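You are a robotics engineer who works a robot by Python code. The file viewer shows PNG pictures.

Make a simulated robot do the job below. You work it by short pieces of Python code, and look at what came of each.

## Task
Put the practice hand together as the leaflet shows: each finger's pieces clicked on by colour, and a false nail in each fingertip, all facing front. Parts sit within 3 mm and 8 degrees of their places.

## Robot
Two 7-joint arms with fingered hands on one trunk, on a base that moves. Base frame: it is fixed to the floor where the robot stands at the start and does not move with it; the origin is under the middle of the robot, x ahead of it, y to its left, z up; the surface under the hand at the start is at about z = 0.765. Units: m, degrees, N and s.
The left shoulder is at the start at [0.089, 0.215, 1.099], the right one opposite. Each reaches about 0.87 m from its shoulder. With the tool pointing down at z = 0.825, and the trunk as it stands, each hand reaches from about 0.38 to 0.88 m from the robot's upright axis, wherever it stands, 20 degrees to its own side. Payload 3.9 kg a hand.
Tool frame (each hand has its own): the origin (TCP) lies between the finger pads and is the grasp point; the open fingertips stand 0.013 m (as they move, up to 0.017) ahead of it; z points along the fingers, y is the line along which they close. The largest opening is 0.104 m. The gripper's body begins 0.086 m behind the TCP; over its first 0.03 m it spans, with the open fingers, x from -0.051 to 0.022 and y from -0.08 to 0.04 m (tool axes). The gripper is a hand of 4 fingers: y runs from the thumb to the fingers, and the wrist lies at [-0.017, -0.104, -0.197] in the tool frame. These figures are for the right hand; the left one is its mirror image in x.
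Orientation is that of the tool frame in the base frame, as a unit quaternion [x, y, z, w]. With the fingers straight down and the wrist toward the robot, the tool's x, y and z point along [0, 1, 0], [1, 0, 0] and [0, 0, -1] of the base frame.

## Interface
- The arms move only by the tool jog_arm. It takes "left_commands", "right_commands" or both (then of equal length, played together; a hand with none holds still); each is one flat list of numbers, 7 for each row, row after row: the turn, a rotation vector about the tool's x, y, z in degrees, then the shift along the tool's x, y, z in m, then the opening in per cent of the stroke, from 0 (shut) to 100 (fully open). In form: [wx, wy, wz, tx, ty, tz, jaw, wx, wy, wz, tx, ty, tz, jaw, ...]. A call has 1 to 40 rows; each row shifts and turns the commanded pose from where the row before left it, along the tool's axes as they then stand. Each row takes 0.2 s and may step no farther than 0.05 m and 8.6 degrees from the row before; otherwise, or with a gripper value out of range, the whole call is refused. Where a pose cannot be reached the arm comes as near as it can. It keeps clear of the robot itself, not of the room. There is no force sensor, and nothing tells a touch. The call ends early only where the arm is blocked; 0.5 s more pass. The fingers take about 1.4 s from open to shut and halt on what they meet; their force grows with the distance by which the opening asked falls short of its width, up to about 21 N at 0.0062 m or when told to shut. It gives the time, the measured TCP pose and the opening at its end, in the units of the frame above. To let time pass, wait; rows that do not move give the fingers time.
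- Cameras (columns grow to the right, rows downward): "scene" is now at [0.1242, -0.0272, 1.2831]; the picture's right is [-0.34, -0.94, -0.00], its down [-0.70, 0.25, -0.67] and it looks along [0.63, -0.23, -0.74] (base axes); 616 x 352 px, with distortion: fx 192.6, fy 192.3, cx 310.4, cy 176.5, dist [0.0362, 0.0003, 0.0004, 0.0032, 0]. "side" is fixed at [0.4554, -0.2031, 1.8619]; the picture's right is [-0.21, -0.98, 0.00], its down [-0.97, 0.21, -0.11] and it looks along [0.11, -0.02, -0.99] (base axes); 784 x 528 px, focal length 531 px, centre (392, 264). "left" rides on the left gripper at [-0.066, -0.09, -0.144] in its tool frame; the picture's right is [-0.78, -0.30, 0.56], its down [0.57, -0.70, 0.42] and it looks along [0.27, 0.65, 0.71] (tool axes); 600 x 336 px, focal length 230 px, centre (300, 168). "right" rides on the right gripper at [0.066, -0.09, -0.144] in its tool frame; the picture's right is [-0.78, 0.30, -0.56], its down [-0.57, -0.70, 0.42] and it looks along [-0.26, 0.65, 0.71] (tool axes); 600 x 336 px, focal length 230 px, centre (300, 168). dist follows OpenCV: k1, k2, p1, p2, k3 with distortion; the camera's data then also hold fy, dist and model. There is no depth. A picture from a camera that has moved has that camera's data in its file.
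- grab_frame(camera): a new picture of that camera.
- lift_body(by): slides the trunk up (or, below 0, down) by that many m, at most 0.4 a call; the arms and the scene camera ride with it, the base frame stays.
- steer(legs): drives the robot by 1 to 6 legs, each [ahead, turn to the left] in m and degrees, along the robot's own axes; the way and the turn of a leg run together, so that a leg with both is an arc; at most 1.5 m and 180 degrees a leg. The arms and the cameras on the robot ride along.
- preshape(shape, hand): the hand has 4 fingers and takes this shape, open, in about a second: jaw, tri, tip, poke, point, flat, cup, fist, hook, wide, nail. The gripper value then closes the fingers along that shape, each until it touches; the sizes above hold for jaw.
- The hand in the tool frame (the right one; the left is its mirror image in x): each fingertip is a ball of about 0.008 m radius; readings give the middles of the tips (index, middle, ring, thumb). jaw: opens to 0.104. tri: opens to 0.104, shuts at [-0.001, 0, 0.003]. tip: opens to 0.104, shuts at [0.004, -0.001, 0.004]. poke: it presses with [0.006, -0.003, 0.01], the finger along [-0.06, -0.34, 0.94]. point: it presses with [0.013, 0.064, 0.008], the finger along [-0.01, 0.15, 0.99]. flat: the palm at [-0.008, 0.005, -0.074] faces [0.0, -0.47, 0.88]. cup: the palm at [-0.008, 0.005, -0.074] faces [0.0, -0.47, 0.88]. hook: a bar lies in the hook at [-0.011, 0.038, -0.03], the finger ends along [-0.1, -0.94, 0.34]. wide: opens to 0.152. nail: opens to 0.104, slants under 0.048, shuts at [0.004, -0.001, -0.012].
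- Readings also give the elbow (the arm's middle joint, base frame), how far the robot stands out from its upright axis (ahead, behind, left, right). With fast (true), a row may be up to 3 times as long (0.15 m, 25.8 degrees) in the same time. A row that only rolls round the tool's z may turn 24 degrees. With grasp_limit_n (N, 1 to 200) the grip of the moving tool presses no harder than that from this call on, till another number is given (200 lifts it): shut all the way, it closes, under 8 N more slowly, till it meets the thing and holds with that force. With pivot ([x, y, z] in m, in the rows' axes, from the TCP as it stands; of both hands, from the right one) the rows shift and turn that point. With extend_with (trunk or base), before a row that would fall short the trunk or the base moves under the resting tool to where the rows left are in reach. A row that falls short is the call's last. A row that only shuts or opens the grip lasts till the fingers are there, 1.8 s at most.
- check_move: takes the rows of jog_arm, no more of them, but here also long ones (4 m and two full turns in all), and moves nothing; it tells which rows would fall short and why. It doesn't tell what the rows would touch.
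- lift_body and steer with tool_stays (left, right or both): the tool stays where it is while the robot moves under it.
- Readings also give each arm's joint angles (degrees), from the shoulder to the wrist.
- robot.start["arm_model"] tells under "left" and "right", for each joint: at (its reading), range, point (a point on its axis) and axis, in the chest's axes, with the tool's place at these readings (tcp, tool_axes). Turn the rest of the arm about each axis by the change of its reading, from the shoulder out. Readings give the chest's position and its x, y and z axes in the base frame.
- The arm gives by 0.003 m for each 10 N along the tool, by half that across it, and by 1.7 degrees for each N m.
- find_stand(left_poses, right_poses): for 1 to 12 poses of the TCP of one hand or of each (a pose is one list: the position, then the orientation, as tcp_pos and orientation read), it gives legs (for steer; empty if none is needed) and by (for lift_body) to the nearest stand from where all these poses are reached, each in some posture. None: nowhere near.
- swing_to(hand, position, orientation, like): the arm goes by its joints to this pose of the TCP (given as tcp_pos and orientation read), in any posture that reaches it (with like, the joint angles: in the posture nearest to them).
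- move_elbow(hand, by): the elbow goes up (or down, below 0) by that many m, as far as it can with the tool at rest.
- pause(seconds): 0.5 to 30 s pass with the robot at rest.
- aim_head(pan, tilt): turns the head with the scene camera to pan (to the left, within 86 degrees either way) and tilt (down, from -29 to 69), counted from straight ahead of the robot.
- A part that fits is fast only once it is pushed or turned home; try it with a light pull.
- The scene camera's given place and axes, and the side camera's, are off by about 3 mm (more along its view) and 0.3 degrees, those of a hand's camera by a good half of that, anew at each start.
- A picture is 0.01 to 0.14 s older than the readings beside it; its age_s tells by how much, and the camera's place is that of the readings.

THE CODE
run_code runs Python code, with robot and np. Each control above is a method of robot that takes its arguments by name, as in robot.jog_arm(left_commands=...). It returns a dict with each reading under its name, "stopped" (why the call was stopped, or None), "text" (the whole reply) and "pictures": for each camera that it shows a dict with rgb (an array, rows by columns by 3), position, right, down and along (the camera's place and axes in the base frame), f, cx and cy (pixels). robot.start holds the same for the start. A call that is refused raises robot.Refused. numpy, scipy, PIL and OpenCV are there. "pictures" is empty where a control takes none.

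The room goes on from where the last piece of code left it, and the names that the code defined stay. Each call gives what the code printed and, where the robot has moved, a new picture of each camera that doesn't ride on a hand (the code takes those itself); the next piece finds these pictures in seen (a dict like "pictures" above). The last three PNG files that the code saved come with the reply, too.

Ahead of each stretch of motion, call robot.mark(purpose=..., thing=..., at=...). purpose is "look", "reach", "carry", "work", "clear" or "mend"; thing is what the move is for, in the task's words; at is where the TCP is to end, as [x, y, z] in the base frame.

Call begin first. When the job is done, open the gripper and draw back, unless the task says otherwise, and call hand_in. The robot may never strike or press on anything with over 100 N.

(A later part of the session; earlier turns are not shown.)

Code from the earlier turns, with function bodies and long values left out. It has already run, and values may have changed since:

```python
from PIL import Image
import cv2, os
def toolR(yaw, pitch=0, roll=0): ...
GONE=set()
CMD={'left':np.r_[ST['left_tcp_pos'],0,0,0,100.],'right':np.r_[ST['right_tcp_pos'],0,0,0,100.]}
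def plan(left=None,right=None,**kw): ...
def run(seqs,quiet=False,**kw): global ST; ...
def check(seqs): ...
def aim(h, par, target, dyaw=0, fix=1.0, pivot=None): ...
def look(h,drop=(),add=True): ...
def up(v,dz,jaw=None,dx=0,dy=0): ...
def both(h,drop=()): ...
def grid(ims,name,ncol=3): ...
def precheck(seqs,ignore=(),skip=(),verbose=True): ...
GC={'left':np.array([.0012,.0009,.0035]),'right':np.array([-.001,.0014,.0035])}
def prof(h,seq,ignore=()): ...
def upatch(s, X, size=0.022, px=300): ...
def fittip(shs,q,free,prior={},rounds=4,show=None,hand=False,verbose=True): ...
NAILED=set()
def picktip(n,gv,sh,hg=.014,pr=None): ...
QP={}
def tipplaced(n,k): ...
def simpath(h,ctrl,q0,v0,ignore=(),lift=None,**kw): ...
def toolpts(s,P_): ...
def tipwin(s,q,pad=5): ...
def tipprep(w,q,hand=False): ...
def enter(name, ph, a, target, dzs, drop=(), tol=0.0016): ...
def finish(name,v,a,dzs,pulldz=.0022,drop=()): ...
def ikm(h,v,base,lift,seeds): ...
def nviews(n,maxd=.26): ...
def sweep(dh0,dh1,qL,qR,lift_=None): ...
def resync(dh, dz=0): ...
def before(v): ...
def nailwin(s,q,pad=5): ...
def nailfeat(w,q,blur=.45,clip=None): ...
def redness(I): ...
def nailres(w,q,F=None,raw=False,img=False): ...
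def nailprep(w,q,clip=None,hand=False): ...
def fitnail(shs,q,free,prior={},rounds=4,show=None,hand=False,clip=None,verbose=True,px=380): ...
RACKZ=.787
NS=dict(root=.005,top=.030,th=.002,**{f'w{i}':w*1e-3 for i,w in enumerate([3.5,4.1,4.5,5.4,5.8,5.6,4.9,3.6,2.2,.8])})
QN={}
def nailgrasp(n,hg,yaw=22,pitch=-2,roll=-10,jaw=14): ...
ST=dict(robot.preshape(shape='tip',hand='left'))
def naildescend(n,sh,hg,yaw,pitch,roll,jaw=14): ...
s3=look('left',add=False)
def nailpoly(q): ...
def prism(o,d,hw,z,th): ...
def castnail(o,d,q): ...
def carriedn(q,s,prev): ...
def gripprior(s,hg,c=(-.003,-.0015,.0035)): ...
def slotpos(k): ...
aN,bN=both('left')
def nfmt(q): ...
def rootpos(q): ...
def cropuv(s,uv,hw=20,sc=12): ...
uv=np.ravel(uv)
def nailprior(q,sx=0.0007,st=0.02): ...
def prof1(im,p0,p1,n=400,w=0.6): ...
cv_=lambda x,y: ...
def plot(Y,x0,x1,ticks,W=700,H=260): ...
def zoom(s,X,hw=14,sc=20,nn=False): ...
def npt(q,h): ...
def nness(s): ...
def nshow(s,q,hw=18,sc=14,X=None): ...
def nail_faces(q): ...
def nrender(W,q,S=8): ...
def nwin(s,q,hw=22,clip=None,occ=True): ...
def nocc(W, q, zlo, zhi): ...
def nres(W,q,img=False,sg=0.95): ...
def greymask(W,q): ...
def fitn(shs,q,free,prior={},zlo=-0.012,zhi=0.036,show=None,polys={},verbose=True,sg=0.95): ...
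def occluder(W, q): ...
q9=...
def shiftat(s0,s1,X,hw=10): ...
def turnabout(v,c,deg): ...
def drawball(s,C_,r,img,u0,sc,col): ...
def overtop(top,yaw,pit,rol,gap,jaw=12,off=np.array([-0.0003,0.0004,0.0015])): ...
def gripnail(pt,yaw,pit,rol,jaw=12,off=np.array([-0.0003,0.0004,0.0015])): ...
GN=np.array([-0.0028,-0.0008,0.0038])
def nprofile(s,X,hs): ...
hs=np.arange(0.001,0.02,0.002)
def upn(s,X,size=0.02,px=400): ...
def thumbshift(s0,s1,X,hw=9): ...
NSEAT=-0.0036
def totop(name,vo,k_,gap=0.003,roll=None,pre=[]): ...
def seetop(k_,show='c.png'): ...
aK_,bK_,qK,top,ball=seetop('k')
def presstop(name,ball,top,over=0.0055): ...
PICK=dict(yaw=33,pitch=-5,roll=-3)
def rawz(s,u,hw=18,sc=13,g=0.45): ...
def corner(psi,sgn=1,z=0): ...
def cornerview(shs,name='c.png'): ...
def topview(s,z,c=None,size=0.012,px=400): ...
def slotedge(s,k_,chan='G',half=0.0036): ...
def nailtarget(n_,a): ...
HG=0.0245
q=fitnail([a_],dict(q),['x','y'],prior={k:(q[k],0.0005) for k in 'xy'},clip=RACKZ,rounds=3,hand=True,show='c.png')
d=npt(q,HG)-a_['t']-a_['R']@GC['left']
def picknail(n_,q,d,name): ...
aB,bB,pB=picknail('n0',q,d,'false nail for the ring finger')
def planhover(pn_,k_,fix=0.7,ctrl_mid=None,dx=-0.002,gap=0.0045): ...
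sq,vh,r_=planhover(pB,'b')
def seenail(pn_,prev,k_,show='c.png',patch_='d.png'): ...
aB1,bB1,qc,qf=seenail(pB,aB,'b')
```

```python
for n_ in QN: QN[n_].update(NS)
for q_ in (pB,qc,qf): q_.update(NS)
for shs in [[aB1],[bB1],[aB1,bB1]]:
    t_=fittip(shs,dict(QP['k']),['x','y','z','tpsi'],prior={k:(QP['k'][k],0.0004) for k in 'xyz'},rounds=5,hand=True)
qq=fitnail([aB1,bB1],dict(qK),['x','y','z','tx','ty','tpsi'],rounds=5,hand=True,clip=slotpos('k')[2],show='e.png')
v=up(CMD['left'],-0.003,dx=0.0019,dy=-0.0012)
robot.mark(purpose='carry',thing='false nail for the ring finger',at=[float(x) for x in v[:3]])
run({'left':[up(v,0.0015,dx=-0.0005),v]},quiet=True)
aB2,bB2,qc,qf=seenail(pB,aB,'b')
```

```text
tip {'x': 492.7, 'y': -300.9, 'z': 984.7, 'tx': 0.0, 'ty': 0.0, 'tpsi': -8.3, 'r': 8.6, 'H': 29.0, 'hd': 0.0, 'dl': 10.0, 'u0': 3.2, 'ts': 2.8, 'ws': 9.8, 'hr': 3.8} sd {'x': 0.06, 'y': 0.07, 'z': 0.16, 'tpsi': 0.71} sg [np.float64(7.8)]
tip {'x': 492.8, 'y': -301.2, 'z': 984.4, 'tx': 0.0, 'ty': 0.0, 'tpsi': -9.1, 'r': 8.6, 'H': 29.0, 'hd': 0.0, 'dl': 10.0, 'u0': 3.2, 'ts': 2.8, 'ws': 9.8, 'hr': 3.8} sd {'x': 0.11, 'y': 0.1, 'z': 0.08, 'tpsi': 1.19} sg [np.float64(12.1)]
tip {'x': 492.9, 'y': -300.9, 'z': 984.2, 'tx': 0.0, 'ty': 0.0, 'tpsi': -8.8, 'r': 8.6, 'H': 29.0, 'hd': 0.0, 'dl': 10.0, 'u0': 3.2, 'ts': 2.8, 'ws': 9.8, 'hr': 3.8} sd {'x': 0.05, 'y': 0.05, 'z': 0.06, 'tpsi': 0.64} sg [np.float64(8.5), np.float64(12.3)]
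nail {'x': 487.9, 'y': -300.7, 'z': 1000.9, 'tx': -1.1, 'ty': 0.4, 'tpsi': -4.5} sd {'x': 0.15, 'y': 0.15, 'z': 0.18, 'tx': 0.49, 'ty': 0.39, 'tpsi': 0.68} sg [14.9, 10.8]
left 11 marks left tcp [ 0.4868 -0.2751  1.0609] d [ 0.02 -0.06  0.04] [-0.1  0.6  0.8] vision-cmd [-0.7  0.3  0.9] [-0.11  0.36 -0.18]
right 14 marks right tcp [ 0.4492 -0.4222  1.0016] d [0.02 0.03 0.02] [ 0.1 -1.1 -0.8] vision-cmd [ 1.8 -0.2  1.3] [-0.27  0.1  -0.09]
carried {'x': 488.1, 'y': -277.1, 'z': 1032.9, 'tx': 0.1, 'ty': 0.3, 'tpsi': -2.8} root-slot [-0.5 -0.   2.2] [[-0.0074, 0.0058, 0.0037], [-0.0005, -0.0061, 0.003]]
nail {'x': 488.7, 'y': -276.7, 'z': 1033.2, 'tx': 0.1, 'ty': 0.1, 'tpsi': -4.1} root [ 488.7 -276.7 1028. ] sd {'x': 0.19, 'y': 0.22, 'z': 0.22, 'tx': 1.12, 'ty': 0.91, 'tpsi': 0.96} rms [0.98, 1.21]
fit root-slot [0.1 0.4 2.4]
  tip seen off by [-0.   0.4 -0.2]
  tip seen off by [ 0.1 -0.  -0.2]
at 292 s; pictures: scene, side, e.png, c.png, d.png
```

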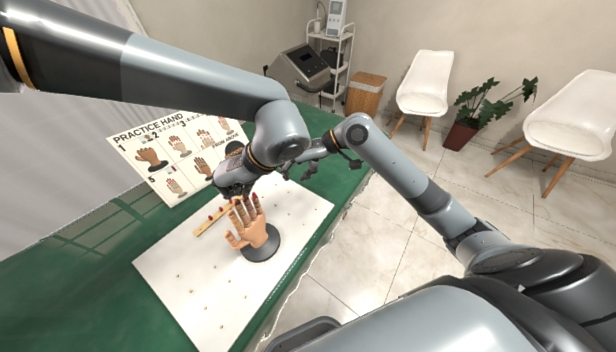

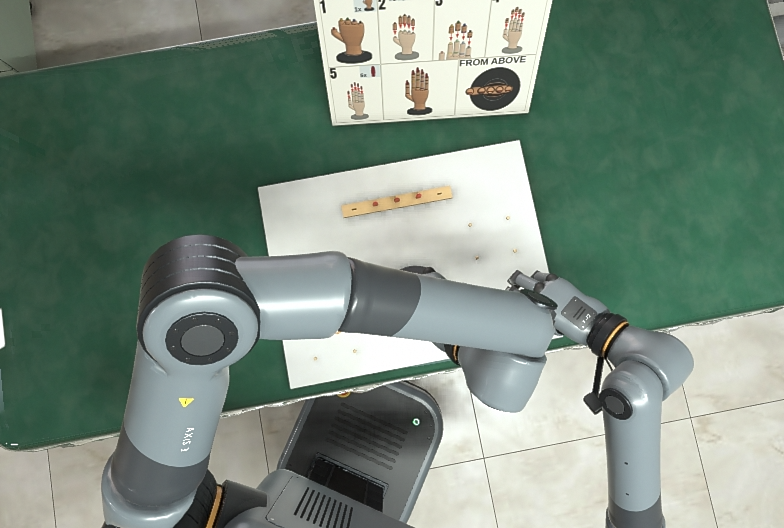

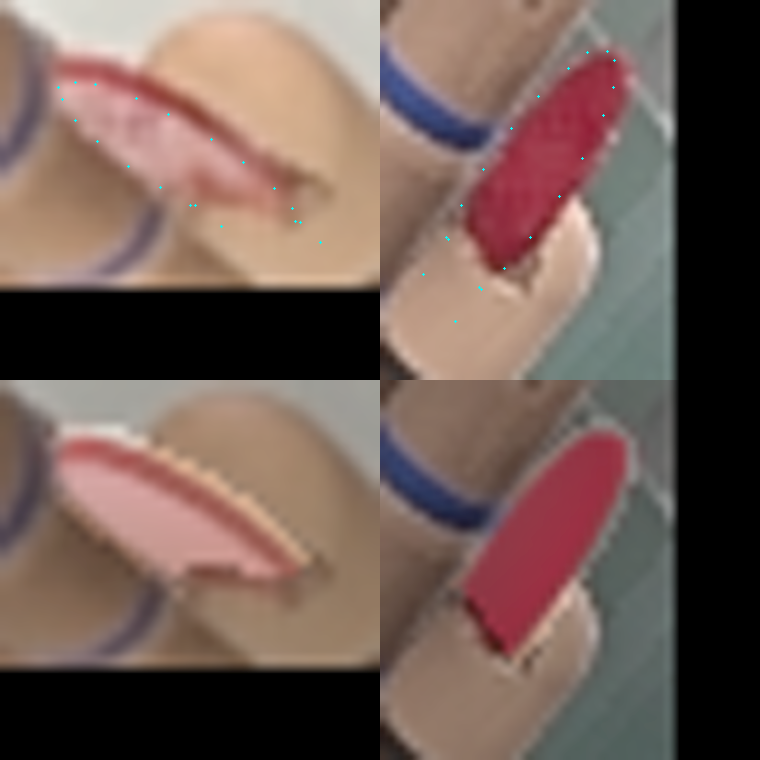

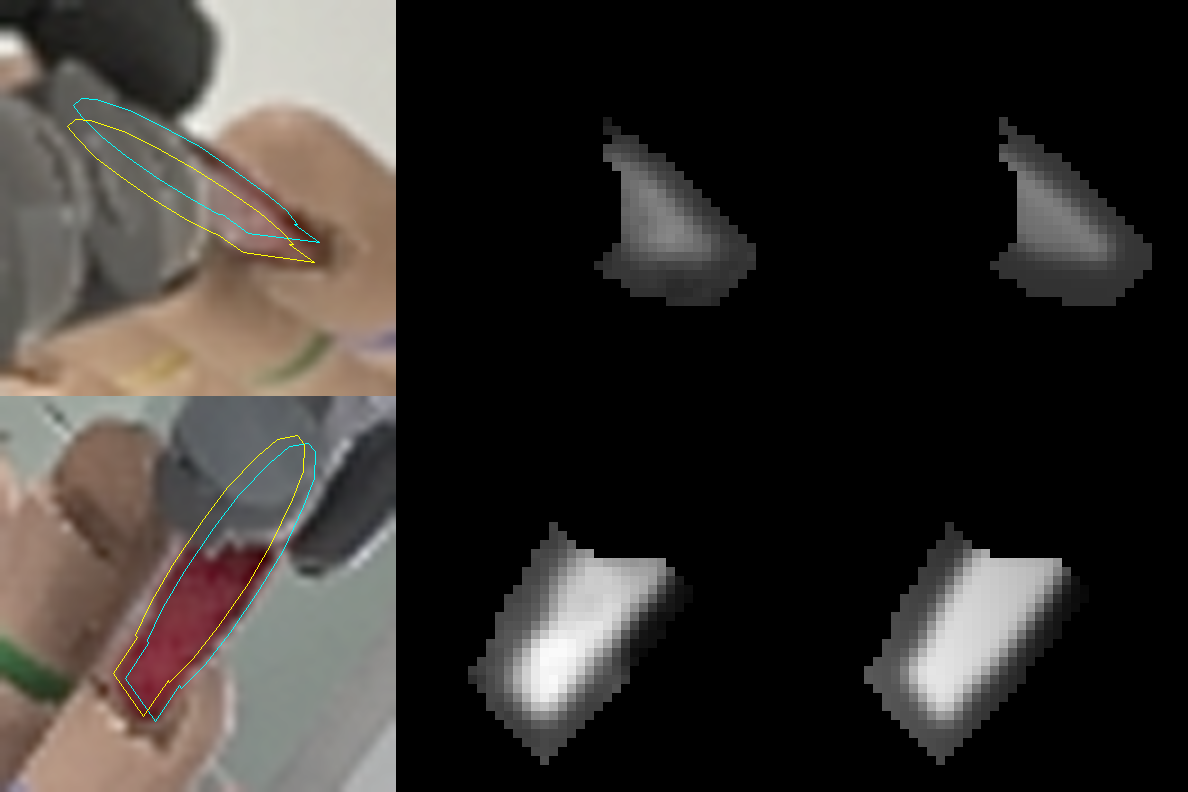

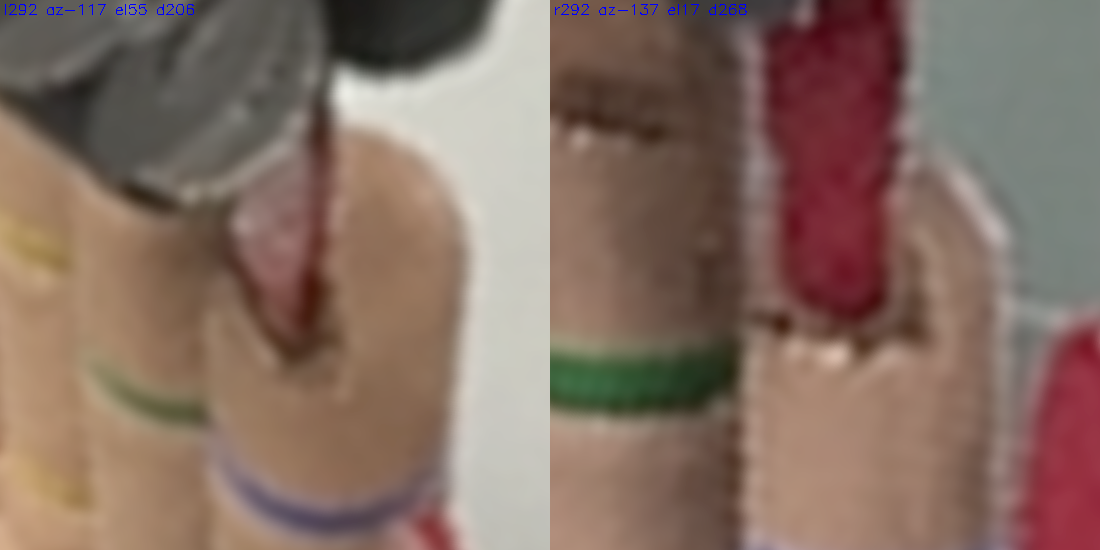

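```python
def slidein(name,k_,pn_,prev,aprev,depth,dx=0.0002,dy=0):
    qc=carriedn(pn_,aprev,prev); gap=(rootpos(qc)-slotpos(k_))[2]; tot=gap+depth
    v=up(CMD['left'],0,dx=dx,dy=dy); n=int(np.ceil(tot/0.002))
    robot.mark(purpose='work',thing=name+': slide into its slot',at=[float(v[0]),float(v[1]),float(v[2]-tot)])
    run({'left':[up(v,-tot*(i+1)/n) for i in range(n)]},quiet=True)
    a,b=both('left'); qc=carriedn(pn_,a,prev)
    print('cmd',round(-tot*1e3,1),'hand moved',np.round((a['t']-aprev['t'])*1e3,1),'root-slot',np.round((rootpos(qc)-slotpos(k_))*1e3,1),ST['left_fingertips'][::3])
    grid([upatch(s,slotpos(k_)+[0,0,0.006],size=0.018,px=480) for s in [a,b]]+[Image.fromarray(cropuv(a,uv))],'d.png',3)
    return a,b
aB3,bB3=slidein('false nail for the ring finger','b',pB,aB,aB2,0.0062)
```

```text
left 11 marks left tcp [ 0.4864 -0.2749  1.0524] d [0.04 0.06 0.05] [ 0.5 -0.2 -0.4] vision-cmd [-1.4  0.6  0.8] [-0.04  0.3  -0.14]
right 13 marks right tcp [ 0.4494 -0.4223  1.0014] d [0.03 0.01 0.05] [ 0.1 -1.  -0.8] vision-cmd [ 2.  -0.3  1.1] [-0.24  0.13 -0.08]
cmd -8.4 hand moved [-0.4  0.3 -8.5] root-slot [-0.9  0.3 -6.3] [[-0.0074, 0.0058, 0.0037], [-0.0005, -0.0061, 0.003]]
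Traceback (most recent call last):
  File "code237", line 10, in <module>
    aB3,bB3=slidein('false nail for the ring finger','b',pB,aB,aB2,0.0062)
            ~~~~~~~^^^^^^^^^^^^^^^^^^^^^^^^^^^^^^^^^^^^^^^^^^^^^^^^^^^^^^^
  File "code237", line 8, in slidein
    grid([upatch(s,slotpos(k_)+[0,0,0.006],size=0.018,px=480) for s in [a,b]]+[Image.fromarray(cropuv(a,uv))],'d.png',3)
    ~~~~^^^^^^^^^^^^^^^^^^^^^^^^^^^^^^^^^^^^^^^^^^^^^^^^^^^^^^^^^^^^^^^^^^^^^^^^^^^^^^^^^^^^^^^^^^^^^^^^^^^^^^^^^^^^^^^^
  File "code45", line 9, in grid
    ims=list(ims); sz=max(i.shape[0] for i in ims); ims=[cv2.resize(i,(sz,sz)) for i in ims]
                      ~~~^^^^^^^^^^^^^^^^^^^^^^^^^
  File "code45", line 9, in <genexpr>
    ims=list(ims); sz=max(i.shape[0] for i in ims); ims=[cv2.resize(i,(sz,sz)) for i in ims]
                          ^^^^^^^
AttributeError: 'Image' object has no attribute 'shape'. Did you mean: 'save'?
at 293 s; pictures: scene, side
```

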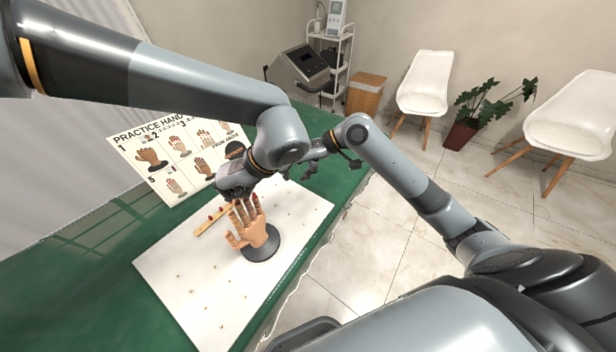

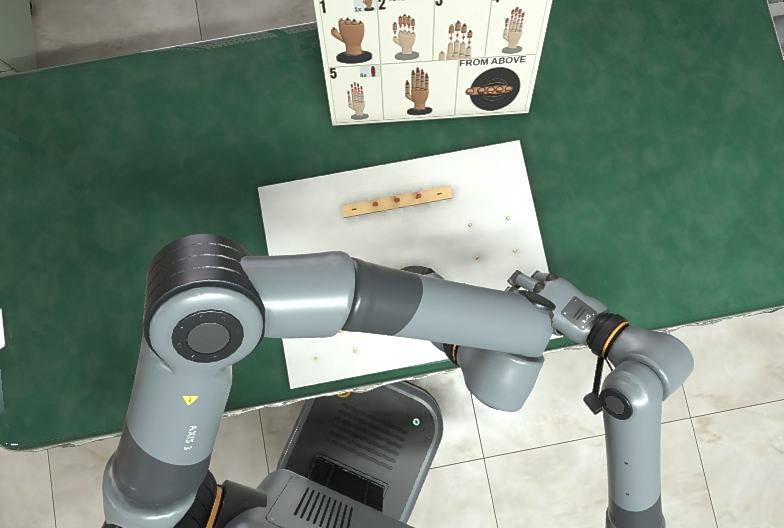

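```python
def slidein(name,k_,pn_,prev,aprev,depth,dx=0.0002,dy=0):
    qc=carriedn(pn_,aprev,prev); gap=(rootpos(qc)-slotpos(k_))[2]; tot=gap+depth
    v=up(CMD['left'],0,dx=dx,dy=dy); n=int(np.ceil(tot/0.002))
    robot.mark(purpose='work',thing=name+': slide into its slot',at=[float(v[0]),float(v[1]),float(v[2]-tot)])
    run({'left':[up(v,-tot*(i+1)/n) for i in range(n)]},quiet=True)
    a,b=both('left'); qc=carriedn(pn_,a,prev)
    print('cmd',round(-tot*1e3,1),'hand moved',np.round((a['t']-aprev['t'])*1e3,1),'root-slot',np.round((rootpos(qc)-slotpos(k_))*1e3,1),ST['left_fingertips'][::3])
    grid([upatch(s,slotpos(k_)+[0,0,0.006],size=0.018,px=480) for s in [a,b]]+[cropuv(a,uv)],'d.png',3)
    return a,b
aB3,bB3=both('left')
spb=slotpos('b'); v=up(CMD['left'],0,dx=0.0005)
thb=aB3['t']+aB3['R']@np.array([0,-0.018,-0.004])
robot.mark(purpose='work',thing='false nail for the ring finger: press home',at=[float(v[0]),float(v[1]),float(v[2]-0.0027)])
run({'left':[up(v,-d) for d in [0.002,0.004,0.006,0.0075]]},quiet=True)
F_=[both('left')]
robot.mark(purpose='work',thing='false nail for the ring finger: light pull to try the fit',at=[float(v[0]),float(v[1]),float(v[2]-0.0027)])
run({'left':[up(v,-0.003),up(v,-0.0008)]},quiet=True)
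F_.append(both('left'))
for (a_,b_),c_ in zip(F_,[-7.5,-0.8]): print('cmd',c_,'vision',np.round((a_['t']-aB3['t'])*1e3,1),'thumb',thumbshift(bB3,b_,thb),a_['st']['left_fingertips'][::3])
for s in [bB3,F_[0][1],F_[1][1]]: print(nprofile(s,spb,hs))
grid([upatch(s,spb+[0,0,0.008],size=0.018,px=450) for s in [aB3,F_[0][0],F_[1][0],bB3,F_[0][1],F_[1][1]]],'d.png',3)
```

```text
left 11 marks left tcp [ 0.4864 -0.2749  1.0524] d [0.04 0.06 0.05] [ 0.5 -0.2 -0.4] vision-cmd [-1.3  0.6  0.8] [-0.04  0.3  -0.14]
right 14 marks right tcp [ 0.4492 -0.4222  1.0015] d [0.02 0.03 0.02] [-0.1 -1.1 -0.8] vision-cmd [ 1.8 -0.2  1.2] [-0.27  0.11 -0.09]
left 11 marks left tcp [ 0.4874 -0.2755  1.0483] d [0.08 0.   0.04] [-0.1 -0.4  0. ] vision-cmd [-0.8 -0.   4.2] [-0.14  0.31 -0.16]
right 14 marks right tcp [ 0.4488 -0.4219  1.0019] d [ 0.07 -0.02 -0.02] [-1.  -0.7  0.2] vision-cmd [1.4 0.1 1.6] [-0.33  0.12 -0.1 ]
left 11 marks left tcp [ 0.4876 -0.2744  1.0524] d [0.06 0.   0.04] [0.  0.3 0.7] vision-cmd [-0.7  1.   1.6] [-0.11  0.38 -0.17]
right 14 marks right tcp [ 0.4492 -0.4219  1.0021] d [ 0.08 -0.01 -0.  ] [-0.4 -0.7  0.5] vision-cmd [1.8 0.1 1.8] [-0.35  0.17 -0.11]
cmd -7.5 vision [ 1.1 -0.6 -4.1] thumb (array([-1.64, -1.68]), 0.877) [[-0.0067, 0.0051, 0.0032], [-0.0006, -0.0059, 0.0025]]
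cmd -0.8 vision [1.2 0.4 0. ] thumb (array([0.44, 0.25]), 0.988) [[-0.0067, 0.0051, 0.0032], [-0.0006, -0.0059, 0.0025]]
[6.5 7.5 8.6 9.5 9.8 9.6 7.4 5.6 4.9 6. ]
[ 7.2  8.6  9.1  9.3  7.9  6.3  5.4  5.2  6.6 10.1]
[6.5 7.2 7.9 9.2 9.3 8.8 7.4 5.6 5.2 4.8]
at 295 s; pictures: scene, side, d.png
```

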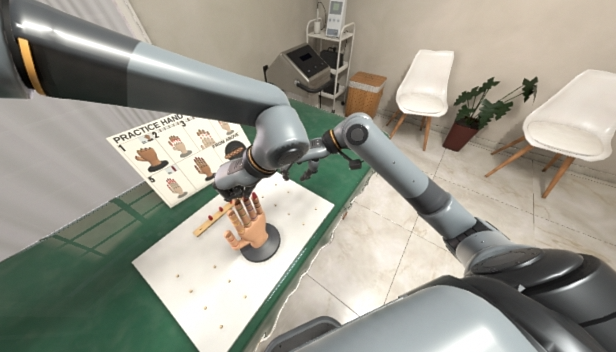

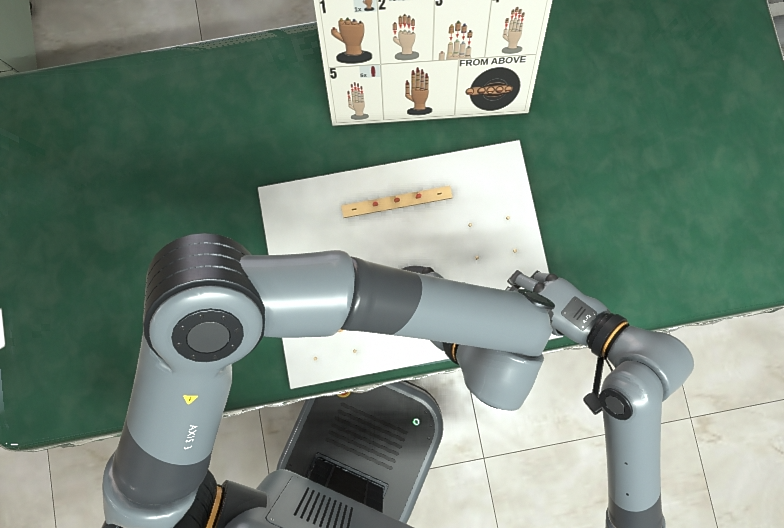

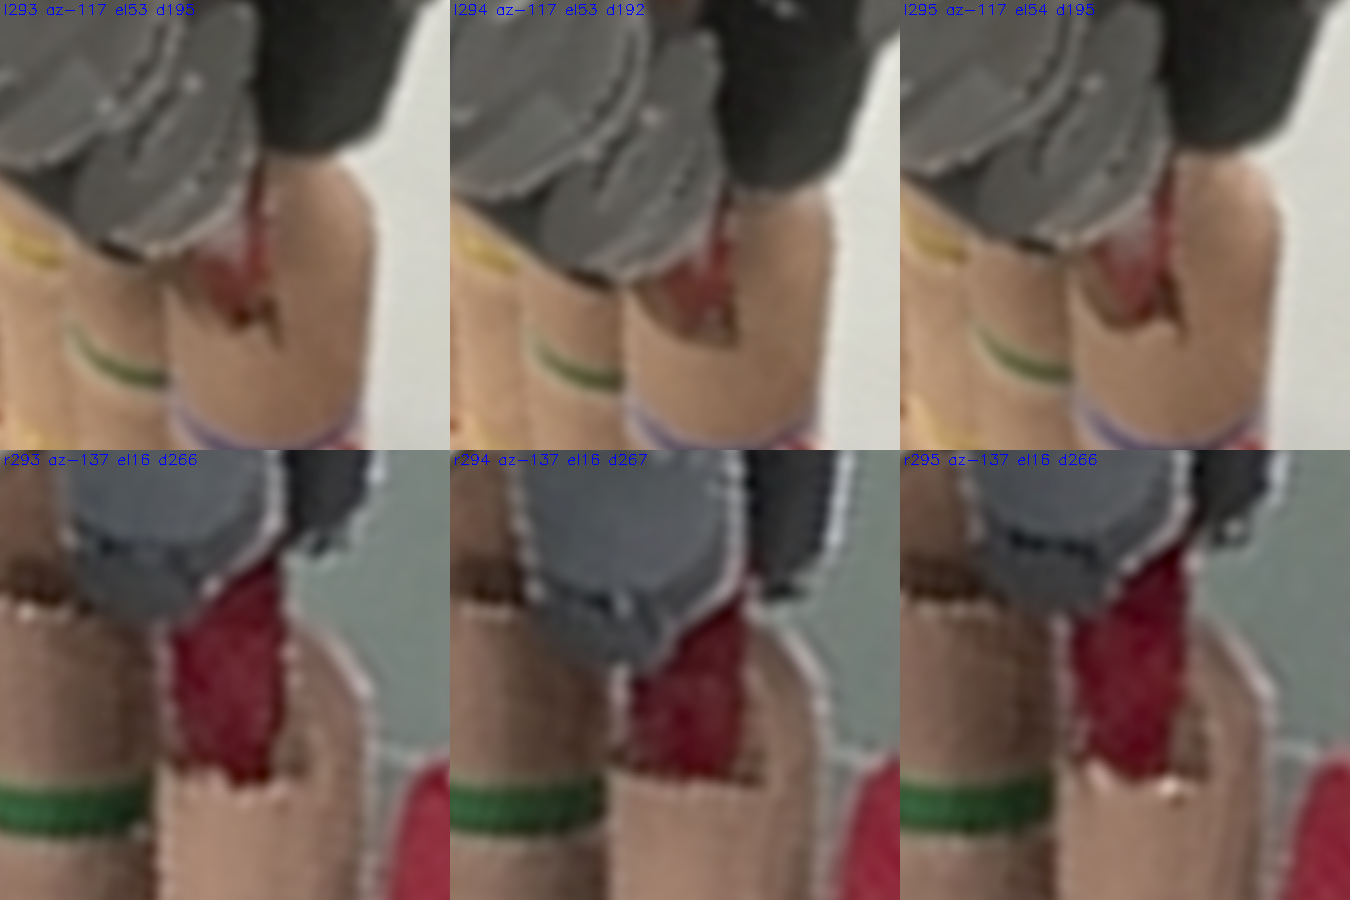

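```python
def seatandleave(name,k_,vseat,over=0.0025):
    robot.mark(purpose='work',thing=name+': press home',at=[float(x) for x in vseat[:3]])
    c0=CMD['left'].copy(); dz=vseat[2]-over-c0[2]; n=int(np.ceil(-dz/0.0025))
    rows=[np.r_[vseat[:2],c0[2]+dz*(i+1)/n,vseat[3:]] for i in range(n)]
    run({'left':rows},quiet=True)
    a,b=both('left'); print('pressed: vision-cmd z',round((a['t'][2]-CMD['left'][2])*1e3,1))
    robot.mark(purpose='clear',thing=name,at=[float(vseat[0]),float(vseat[1]),float(vseat[2]+0.02)])
    run({'left':[up(vseat,-0.0006),up(vseat,-0.0006,jaw=14),up(vseat,0.008,jaw=14),up(vseat,0.02,jaw=14)]},quiet=True)
    a,b=both('left'); NAILED.add(k_)
    return a,b
def checknail(k_,shs,show='c.png'):
    sp=slotpos(k_); q_=dict(q9); q_.update(NS); q_.update(x=sp[0],y=sp[1],z=sp[2]+NSEAT,tx=0,ty=0,tpsi=QP[k_]['tpsi'])
    qq=fitnail(shs,q_,['x','y','z','tx','ty','tpsi'],prior={'x':(sp[0],0.0005),'y':(sp[1],0.0007)},rounds=5,hand=True,clip=sp[2])
    print(k_,'origin - slot',np.round((npt(qq,0)-sp)*1e3,1))
    if show: grid([upatch(s,sp+[0,0,0.012],size=0.025,px=500) for s in shs],show,len(shs))
    return qq
vseat=up(v,-0.0028)
aB5,bB5=seatandleave('false nail for the ring finger','b',vseat)
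qB=checknail('b',[aB5,bB5])
```

```text
left 11 marks left tcp [ 0.4873 -0.2747  1.0486] d [0.04 0.   0.09] [-0.5  0.3 -0.2] vision-cmd [-0.9  0.8  2.3] [-0.08  0.32 -0.17]
right 14 marks right tcp [ 0.4492 -0.4219  1.0021] d [ 0.1   0.01 -0.02] [-0.4 -0.7  0.3] vision-cmd [1.8 0.1 1.8] [-0.36  0.15 -0.12]
pressed: vision-cmd z 2.3
left 10 marks left tcp [ 0.488  -0.2744  1.0709] d [0.04 0.04 0.  ] [ 0.   0.  -0.5] vision-cmd [-0.2  1.1  2.1] [-0.09  0.38 -0.15]
right 14 marks right tcp [ 0.4492 -0.4217  1.002 ] d [ 0.1 -0.   0. ] [-0.4 -0.6  0.4] vision-cmd [1.8 0.3 1.7] [-0.34  0.16 -0.11]
nail {'x': 488.8, 'y': -277.3, 'z': 1023.2, 'tx': -2.3, 'ty': 0.6, 'tpsi': -4.7} sd {'x': 0.18, 'y': 0.19, 'z': 0.14, 'tx': 0.6, 'ty': 0.47, 'tpsi': 0.89} sg [13.0, 9.0]
b origin - slot [ 0.2 -0.3 -2.4]
at 297 s; pictures: scene, side, c.png
```

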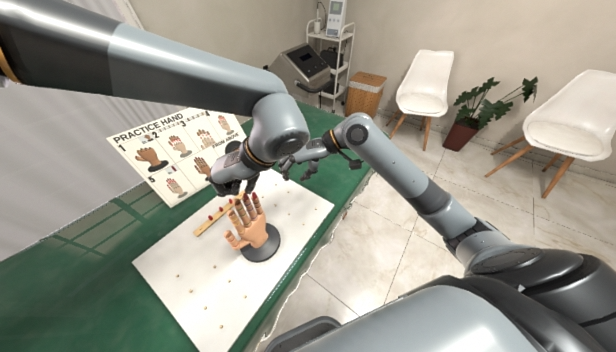

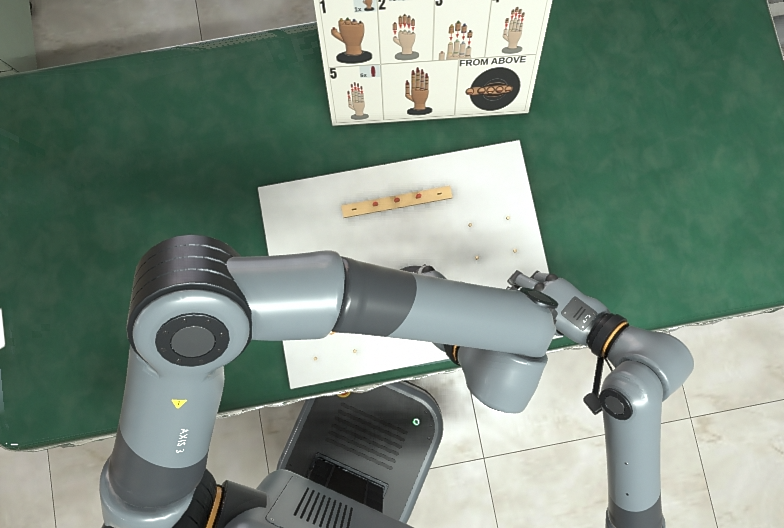

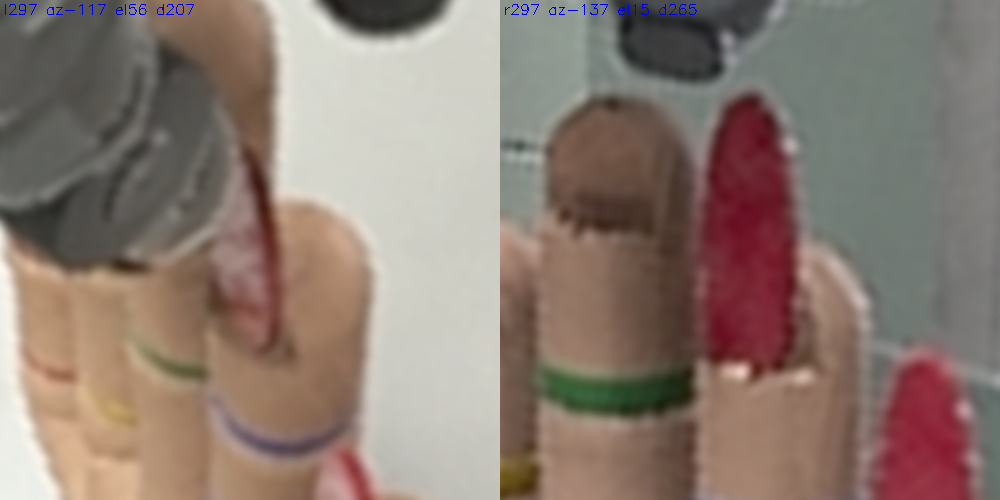

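```python
def planpick(n_):
    g=nailgrasp(n_,HG,jaw=14,**PICK); h=up(g,0.03); c=CMD['left'].copy()
    z=max(c[2]+0.03,1.115)
    ctrl=[up(c,max(0.025,1.09-c[2])),np.array([0.56,c[1]*0.6+g[1]*0.4,z+0.01,33,-5,-3,14]),np.array([0.69,g[1],1.05,33,-5,-3,14]),up(h,0.05),h]
    sq=plan(left=ctrl); prof('left',sq['left']); r=precheck(sq)
    return sq,h,r
sq,h1,r_=planpick('n1')
sv=set(NAILED)
for k_,nailed in [('r','kb'),('y','kbr'),('g','kbry'),('y','kbrg'),('r','kbgy')]:
    NAILED.clear(); NAILED.update(nailed)
    for yaw,pit,rol in [(33,-5,-3),(36,-5,-3),(33,-5,3)]:
        vs=gripnail(slotpos(k_)+[0,0,HG-0.0026],yaw,pit,rol,jaw=0,off=np.zeros(3))
        s_=plan(left=[up(CMD['left'],0.04),up(vs,0.14 if k_=='r' else 0.07),up(vs,0.05),vs])['left']
        print(k_,nailed,yaw,pit,rol,end=' : '); prof('left',list(s_[-5:])+[up(vs,0,jaw=14),up(vs,0.01,jaw=14),up(vs,0.02,jaw=14),up(vs,0.04,jaw=14)],ignore=(k_,))
NAILED.clear(); NAILED.update(sv)
```

```text
8:th2 15:th2 31:th2 57:th2 81:th2 101:th1 120:i1 95:i1 75:wrist 47:wrist 35:wrist 25:th2 19:th2 | joint margin 17
rows 39 clear {'left': (np.float64(0.0084), 'th2', 0)} arms (np.float64(0.09), 'th1', 0) ikerr {'left': np.float64(0.0002)} {'left': [96.0, 35.0, -123.0, 79.0, -104.0, 72.0, -41.0]}
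r kb 33 -5 -3 : 13:i3 16:th2 14:th1 7:i3 2:i3 2:i3 5:i3 14:th2 14:th2 | joint margin 19
r kb 36 -5 -3 : 13:i3 16:th2 13:th1 7:i3 2:i3 2:i3 6:i3 13:th1 13:th1 | joint margin 19
r kb 33 -5 3 : 12:i3 16:th2 12:th1 6:i3 1:i3 1:i3 5:i3 13:th1 13:th1 | joint margin 17
y kbr 33 -5 -3 : 17:th2 41:th2 17:th2 8:th2 5:i3 5:i3 8:th2 11:th2 19:th2 | joint margin 16
y kbr 36 -5 -3 : 17:th2 41:th2 16:th2 8:th2 5:i3 5:i3 8:th2 11:th2 19:th2 | joint margin 15
y kbr 33 -5 3 : 17:th2 41:th2 17:th2 8:th2 4:i3 4:i3 8:i3 11:th2 20:th2 | joint margin 15
g kbry 33 -5 -3 : 19:th2 46:th2 23:i3 7:i3 3:i3 3:i3 7:i3 16:i3 27:th2 | joint margin 15
g kbry 36 -5 -3 : 19:th2 46:th2 22:th2 7:i3 3:i3 3:i3 7:i3 16:i3 26:th2 | joint margin 15
g kbry 33 -5 3 : 19:th2 47:th2 22:i3 7:i3 2:i3 2:i3 6:i3 15:i3 27:th2 | joint margin 13
y kbrg 33 -5 -3 : 16:i3 27:th2 11:th2 8:th2 5:i3 5:i3 8:th2 9:th2 12:th2 | joint margin 16
y kbrg 36 -5 -3 : 16:i3 27:th2 10:th2 8:th2 5:i3 5:i3 8:th2 9:th2 11:th2 | joint margin 15
y kbrg 33 -5 3 : 16:i3 27:th2 11:th2 8:th2 4:i3 4:i3 8:i3 9:th2 12:th2 | joint margin 15
r kbgy 33 -5 -3 : 2:th2 16:th2 14:th1 7:i3 2:i3 2:i3 5:i3 14:th2 14:th2 | joint margin 19
r kbgy 36 -5 -3 : 2:th2 15:th2 13:th1 7:i3 2:i3 2:i3 6:i3 13:th1 13:th1 | joint margin 19
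r kbgy 33 -5 3 : 2:th2 15:th2 12:th1 6:i3 1:i3 1:i3 5:i3 12:thb 13:th1 | joint margin 17
at 297 s; pictures: none, as the robot has not moved
```

```python
def reachnail(n_,name,sq,h):
    robot.mark(purpose='reach',thing=name,at=[float(h[0]),float(h[1]),float(h[2]-0.03)])
    run(sq,quiet=True)
    a=look('left',add=False)
    q,g=nailtarget(n_,a); g[2]+=0.001
    run(plan(left=[up(g,0.016),g],vmax=0.035),quiet=True)
    a=look('left',add=False)
    q=fitnail([a],dict(q),['x','y'],prior={k:(q[k],0.0005) for k in 'xy'},clip=RACKZ,rounds=3,hand=True,show='c.png')
    d=npt(q,HG)-a['t']-a['R']@GC['left']; print('nail - grip centre',np.round(d*1e3,1))
    return q,d
HG=0.025
q,d=reachnail('n1','false nail for the thumb',sq,h1)
```

```text
left 4 marks left tcp [ 0.6964 -0.2228  0.8463] d [-0.03  0.04  0.  ] [0.1 1.1 0.4] vision-cmd [-1.5 -0.3  1.2] [ 0.09  0.36 -0.21]
nail {'x': 699.2, 'y': -225.2, 'z': 786.9, 'tx': 0.0, 'ty': -0.4, 'tpsi': -1.3} sd {'x': 0.06, 'y': 0.11} sg [7.2]
left 3 marks left tcp [ 0.6977 -0.2232  0.817 ] d [-0.03 -0.03  0.09] [-0.3  1.3 -1. ] vision-cmd [-1.8 -1.   1.6] [ 0.02  0.36 -0.18]
nail {'x': 699.3, 'y': -225.0, 'z': 786.9, 'tx': 0.0, 'ty': -0.4, 'tpsi': -1.3} sd {'x': 0.05, 'y': 0.11} sg [8.2]
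nail - grip centre [ 0.2  1.  -1.4]
at 301 s; pictures: scene, side, c.png
```

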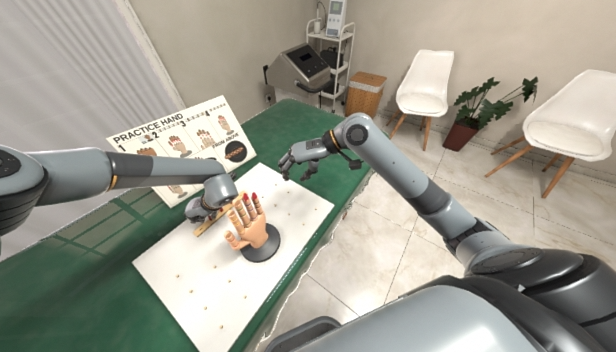

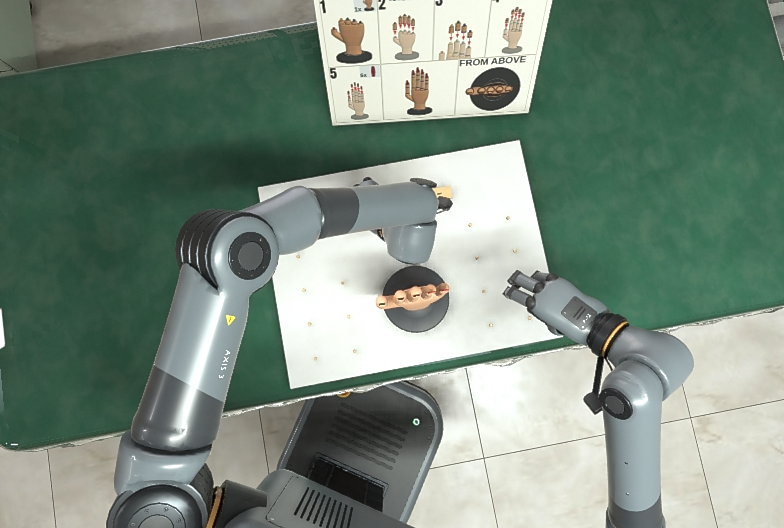

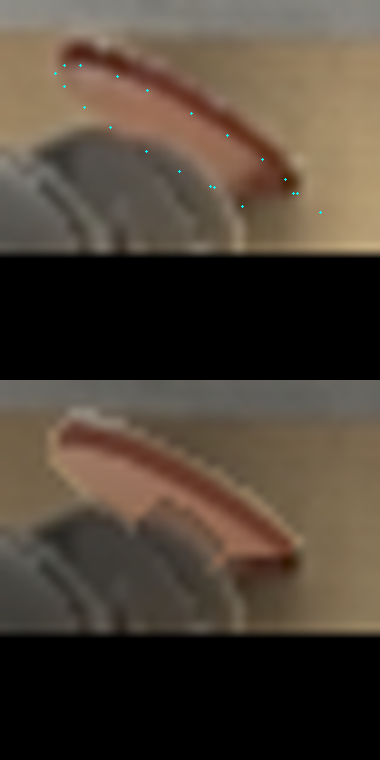

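```python
d[2]+=0.0003
aR0,bR0,pR=picknail('n1',q,d,'false nail for the thumb'); pR['Rh']=aR0['R']
Image.fromarray(np.hstack([cropuv(s,uv) for s in [aB,aR0]])).save('d.png')
def midR(mk,c0,vh): return [up(c0,0.07),mk(0.69,-0.17,1.0,0.3),mk(0.58,-0.10,1.09,0.7),mk(vh[0]-0.006,-0.15,1.07,1),up(vh,0.03,dx=-0.003,dy=0.004),vh]
sq,vh,r_=planhover(pR,'r',ctrl_mid=midR); print(vh); print(check(sq))
```

```text
left 3 marks left tcp [ 0.6979 -0.222   0.8151] d [-0.01  0.01  0.03] [-0.5  0.9  0.7] vision-cmd [-1.8 -0.9  1.1] [-0.01  0.32 -0.24]
closed [[-0.0063, 0.003, 0.0042], [-0.0001, -0.0083, 0.0021]]
left 3 marks left tcp [ 0.6993 -0.2228  0.8394] d [ 0.03 -0.04  0.08] [-0.8  0.3  0. ] vision-cmd [-0.4 -1.6  1.4] [ 0.01  0.25 -0.23]
right 13 marks right tcp [ 0.4492 -0.4219  1.0021] d [ 0.08  0.01 -0.02] [-0.4 -0.8  0.3] vision-cmd [1.8 0.1 1.8] [-0.36  0.16 -0.13]
lifted [[-0.0063, 0.003, 0.0042], [0.0009, -0.0075, 0.0023]]
nail {'x': 700.3, 'y': -225.6, 'z': 811.7, 'tx': -0.4, 'ty': -0.1, 'tpsi': -2.6} sd {'x': 0.13, 'y': 0.2, 'z': 0.35, 'tx': 0.9, 'ty': 0.62, 'tpsi': 1.24} sg [8.4]
carried {'x': 700.8, 'y': -225.7, 'z': 811.1, 'tx': 0.0, 'ty': -0.5, 'tpsi': -4.2} grip point offset [-0.2  0.2  1. ]
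36:wrist 35:wrist 37:wrist 49:wrist 73:wrist 98:wrist 115:j7 123:th1 116:th1 100:th1 74:th2 43:th2 23:th1 16:th1 11:i3 2:i3 | joint margin 15
rows 45 clear {'left': (np.float64(0.0108), 'i3', 44)} arms (np.float64(0.09), 'cam', 44) ikerr {'left': np.float64(0.0002)} {'left': [121.0, 37.0, -115.0, 116.0, -85.0, 89.0, -17.0]}
root clear [197, 196, 196, 194, 191, 180, 165, 150, 132, 106, 76, 49, 31, 25, 24]
root path end [[-6.0, 26.0, 58.0], [-3.9, 8.4, 28.8], [-2.1, 2.7, 9.4], [-1.5, 1.6, 3.2]]
[ 0.4878 -0.1931  0.9924 35.0445 -5.129  -2.7329  0.    ]
['every row is in reach']
None
at 305 s; pictures: scene, side, c.png, d.png
```

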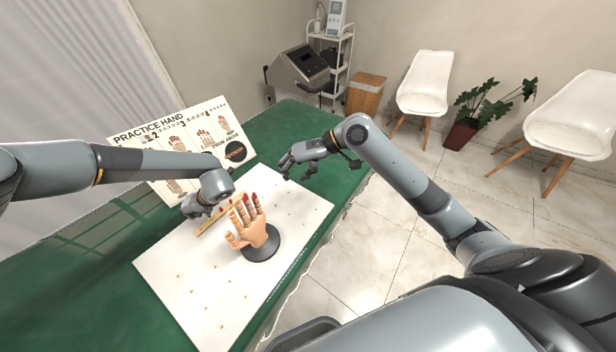

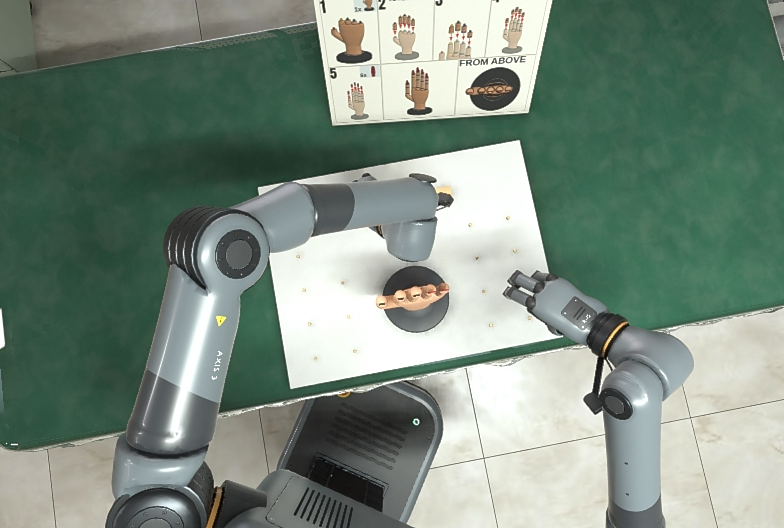

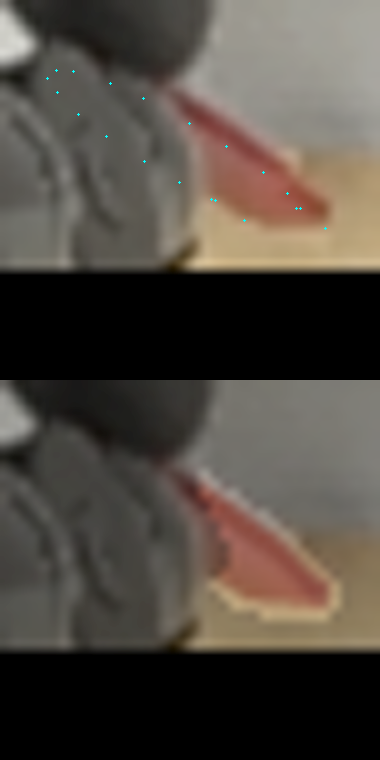

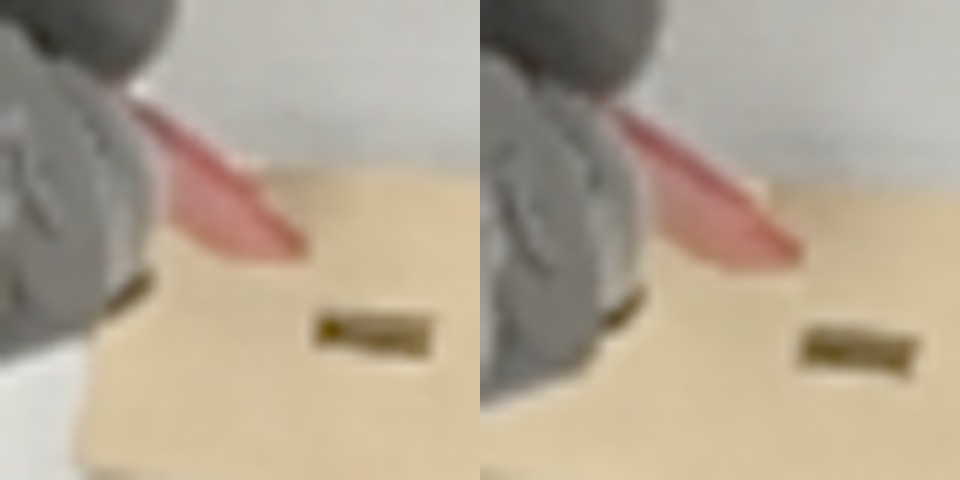

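```python
def retarget(pn_,a):
    p=dict(pn_); off=a['t']-CMD['left'][:3]; typ=np.array([-0.0006,0.0005,0.0011])
    sh=typ-off
    for i,c in enumerate('xyz'): p[c]+=sh[i]
    p['tcp']=p['tcp']+sh
    return p
sq,vh,r_=planhover(retarget(pR,aR0),'r',ctrl_mid=midR,dx=-0.0017); print(vh)
robot.mark(purpose='carry',thing='false nail for the thumb',at=[float(x) for x in vh[:3]])
run(sq)
aR1,bR1,qc,qf=seenail(pR,aR0,'r')
Image.fromarray(np.hstack([cropuv(s,uv) for s in [aR0,aR1]])).save('e.png')
```

```text
36:wrist 35:wrist 37:wrist 49:wrist 73:wrist 98:wrist 115:j7 123:th1 116:th1 100:th1 73:th2 42:th2 21:th2 15:th1 11:i3 2:i3 | joint margin 15
rows 45 clear {'left': (np.float64(0.011), 'i3', 44)} arms (np.float64(0.088), 'cam', 44) ikerr {'left': np.float64(0.0002)} {'left': [121.0, 37.0, -115.0, 116.0, -85.0, 89.0, -17.0]}
root clear [197, 196, 196, 194, 191, 180, 165, 150, 132, 105, 75, 47, 29, 23, 22]
root path end [[-5.5, 24.8, 57.8], [-3.3, 6.4, 29.0], [-1.6, 0.5, 9.7], [-0.9, -0.5, 3.4]]
[ 0.4883 -0.1952  0.9926 35.0445 -5.129  -2.7329  0.    ]
t 308.5 chest [0.1116, -0.0397, 1.2247]
left cmd [0.4883, -0.1952, 0.9926, 35.0445, -5.129, -2.7329, 0.0] meas-cmd mm [ 2.1 -0.2 -0.6] deg [-0.26  0.38 -0.41] w 0.0012 q [121.2, 37.4, -115.2, 115.8, -84.7, 87.8, -18.1]
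   tips [[-0.0064, 0.0038, 0.0023], [0.0112, -0.0038, -0.0565], [0.0301, -0.0052, -0.064], [-0.0003, -0.0083, 0.0022]]
left 7 marks left tcp [ 0.4887 -0.196   0.9919] d [ 0.05 -0.01  0.04] [-0.5 -0.5  0. ] vision-cmd [ 0.4 -0.7 -0.7] [-0.2   0.27 -0.44]
right 13 marks right tcp [ 0.4493 -0.4219  1.0019] d [ 0.1  -0.   -0.01] [-0.4 -0.7  0.5] vision-cmd [1.9 0.1 1.6] [-0.34  0.16 -0.11]
carried {'x': 489.7, 'y': -198.7, 'z': 964.2, 'tx': -0.3, 'ty': 0.0, 'tpsi': -0.7} root-slot [-0.7 -1.4  2.7] [[-0.0064, 0.0038, 0.0023], [-0.0003, -0.0083, 0.0022]]
nail {'x': 489.8, 'y': -198.7, 'z': 964.2, 'tx': -0.8, 'ty': -0.1, 'tpsi': 3.2} root [ 489.8 -198.8  959. ] sd {'x': 0.19, 'y': 0.32, 'z': 0.3, 'tx': 1.41, 'ty': 0.75, 'tpsi': 1.23} rms [1.11, 2.07]
fit root-slot [-0.7 -1.4  2.7]
  tip seen off by [ 0.3  0.2 -0.4]
  tip seen off by [0.  0.2 0.3]
at 309 s; pictures: scene, side, c.png, d.png, e.png
```

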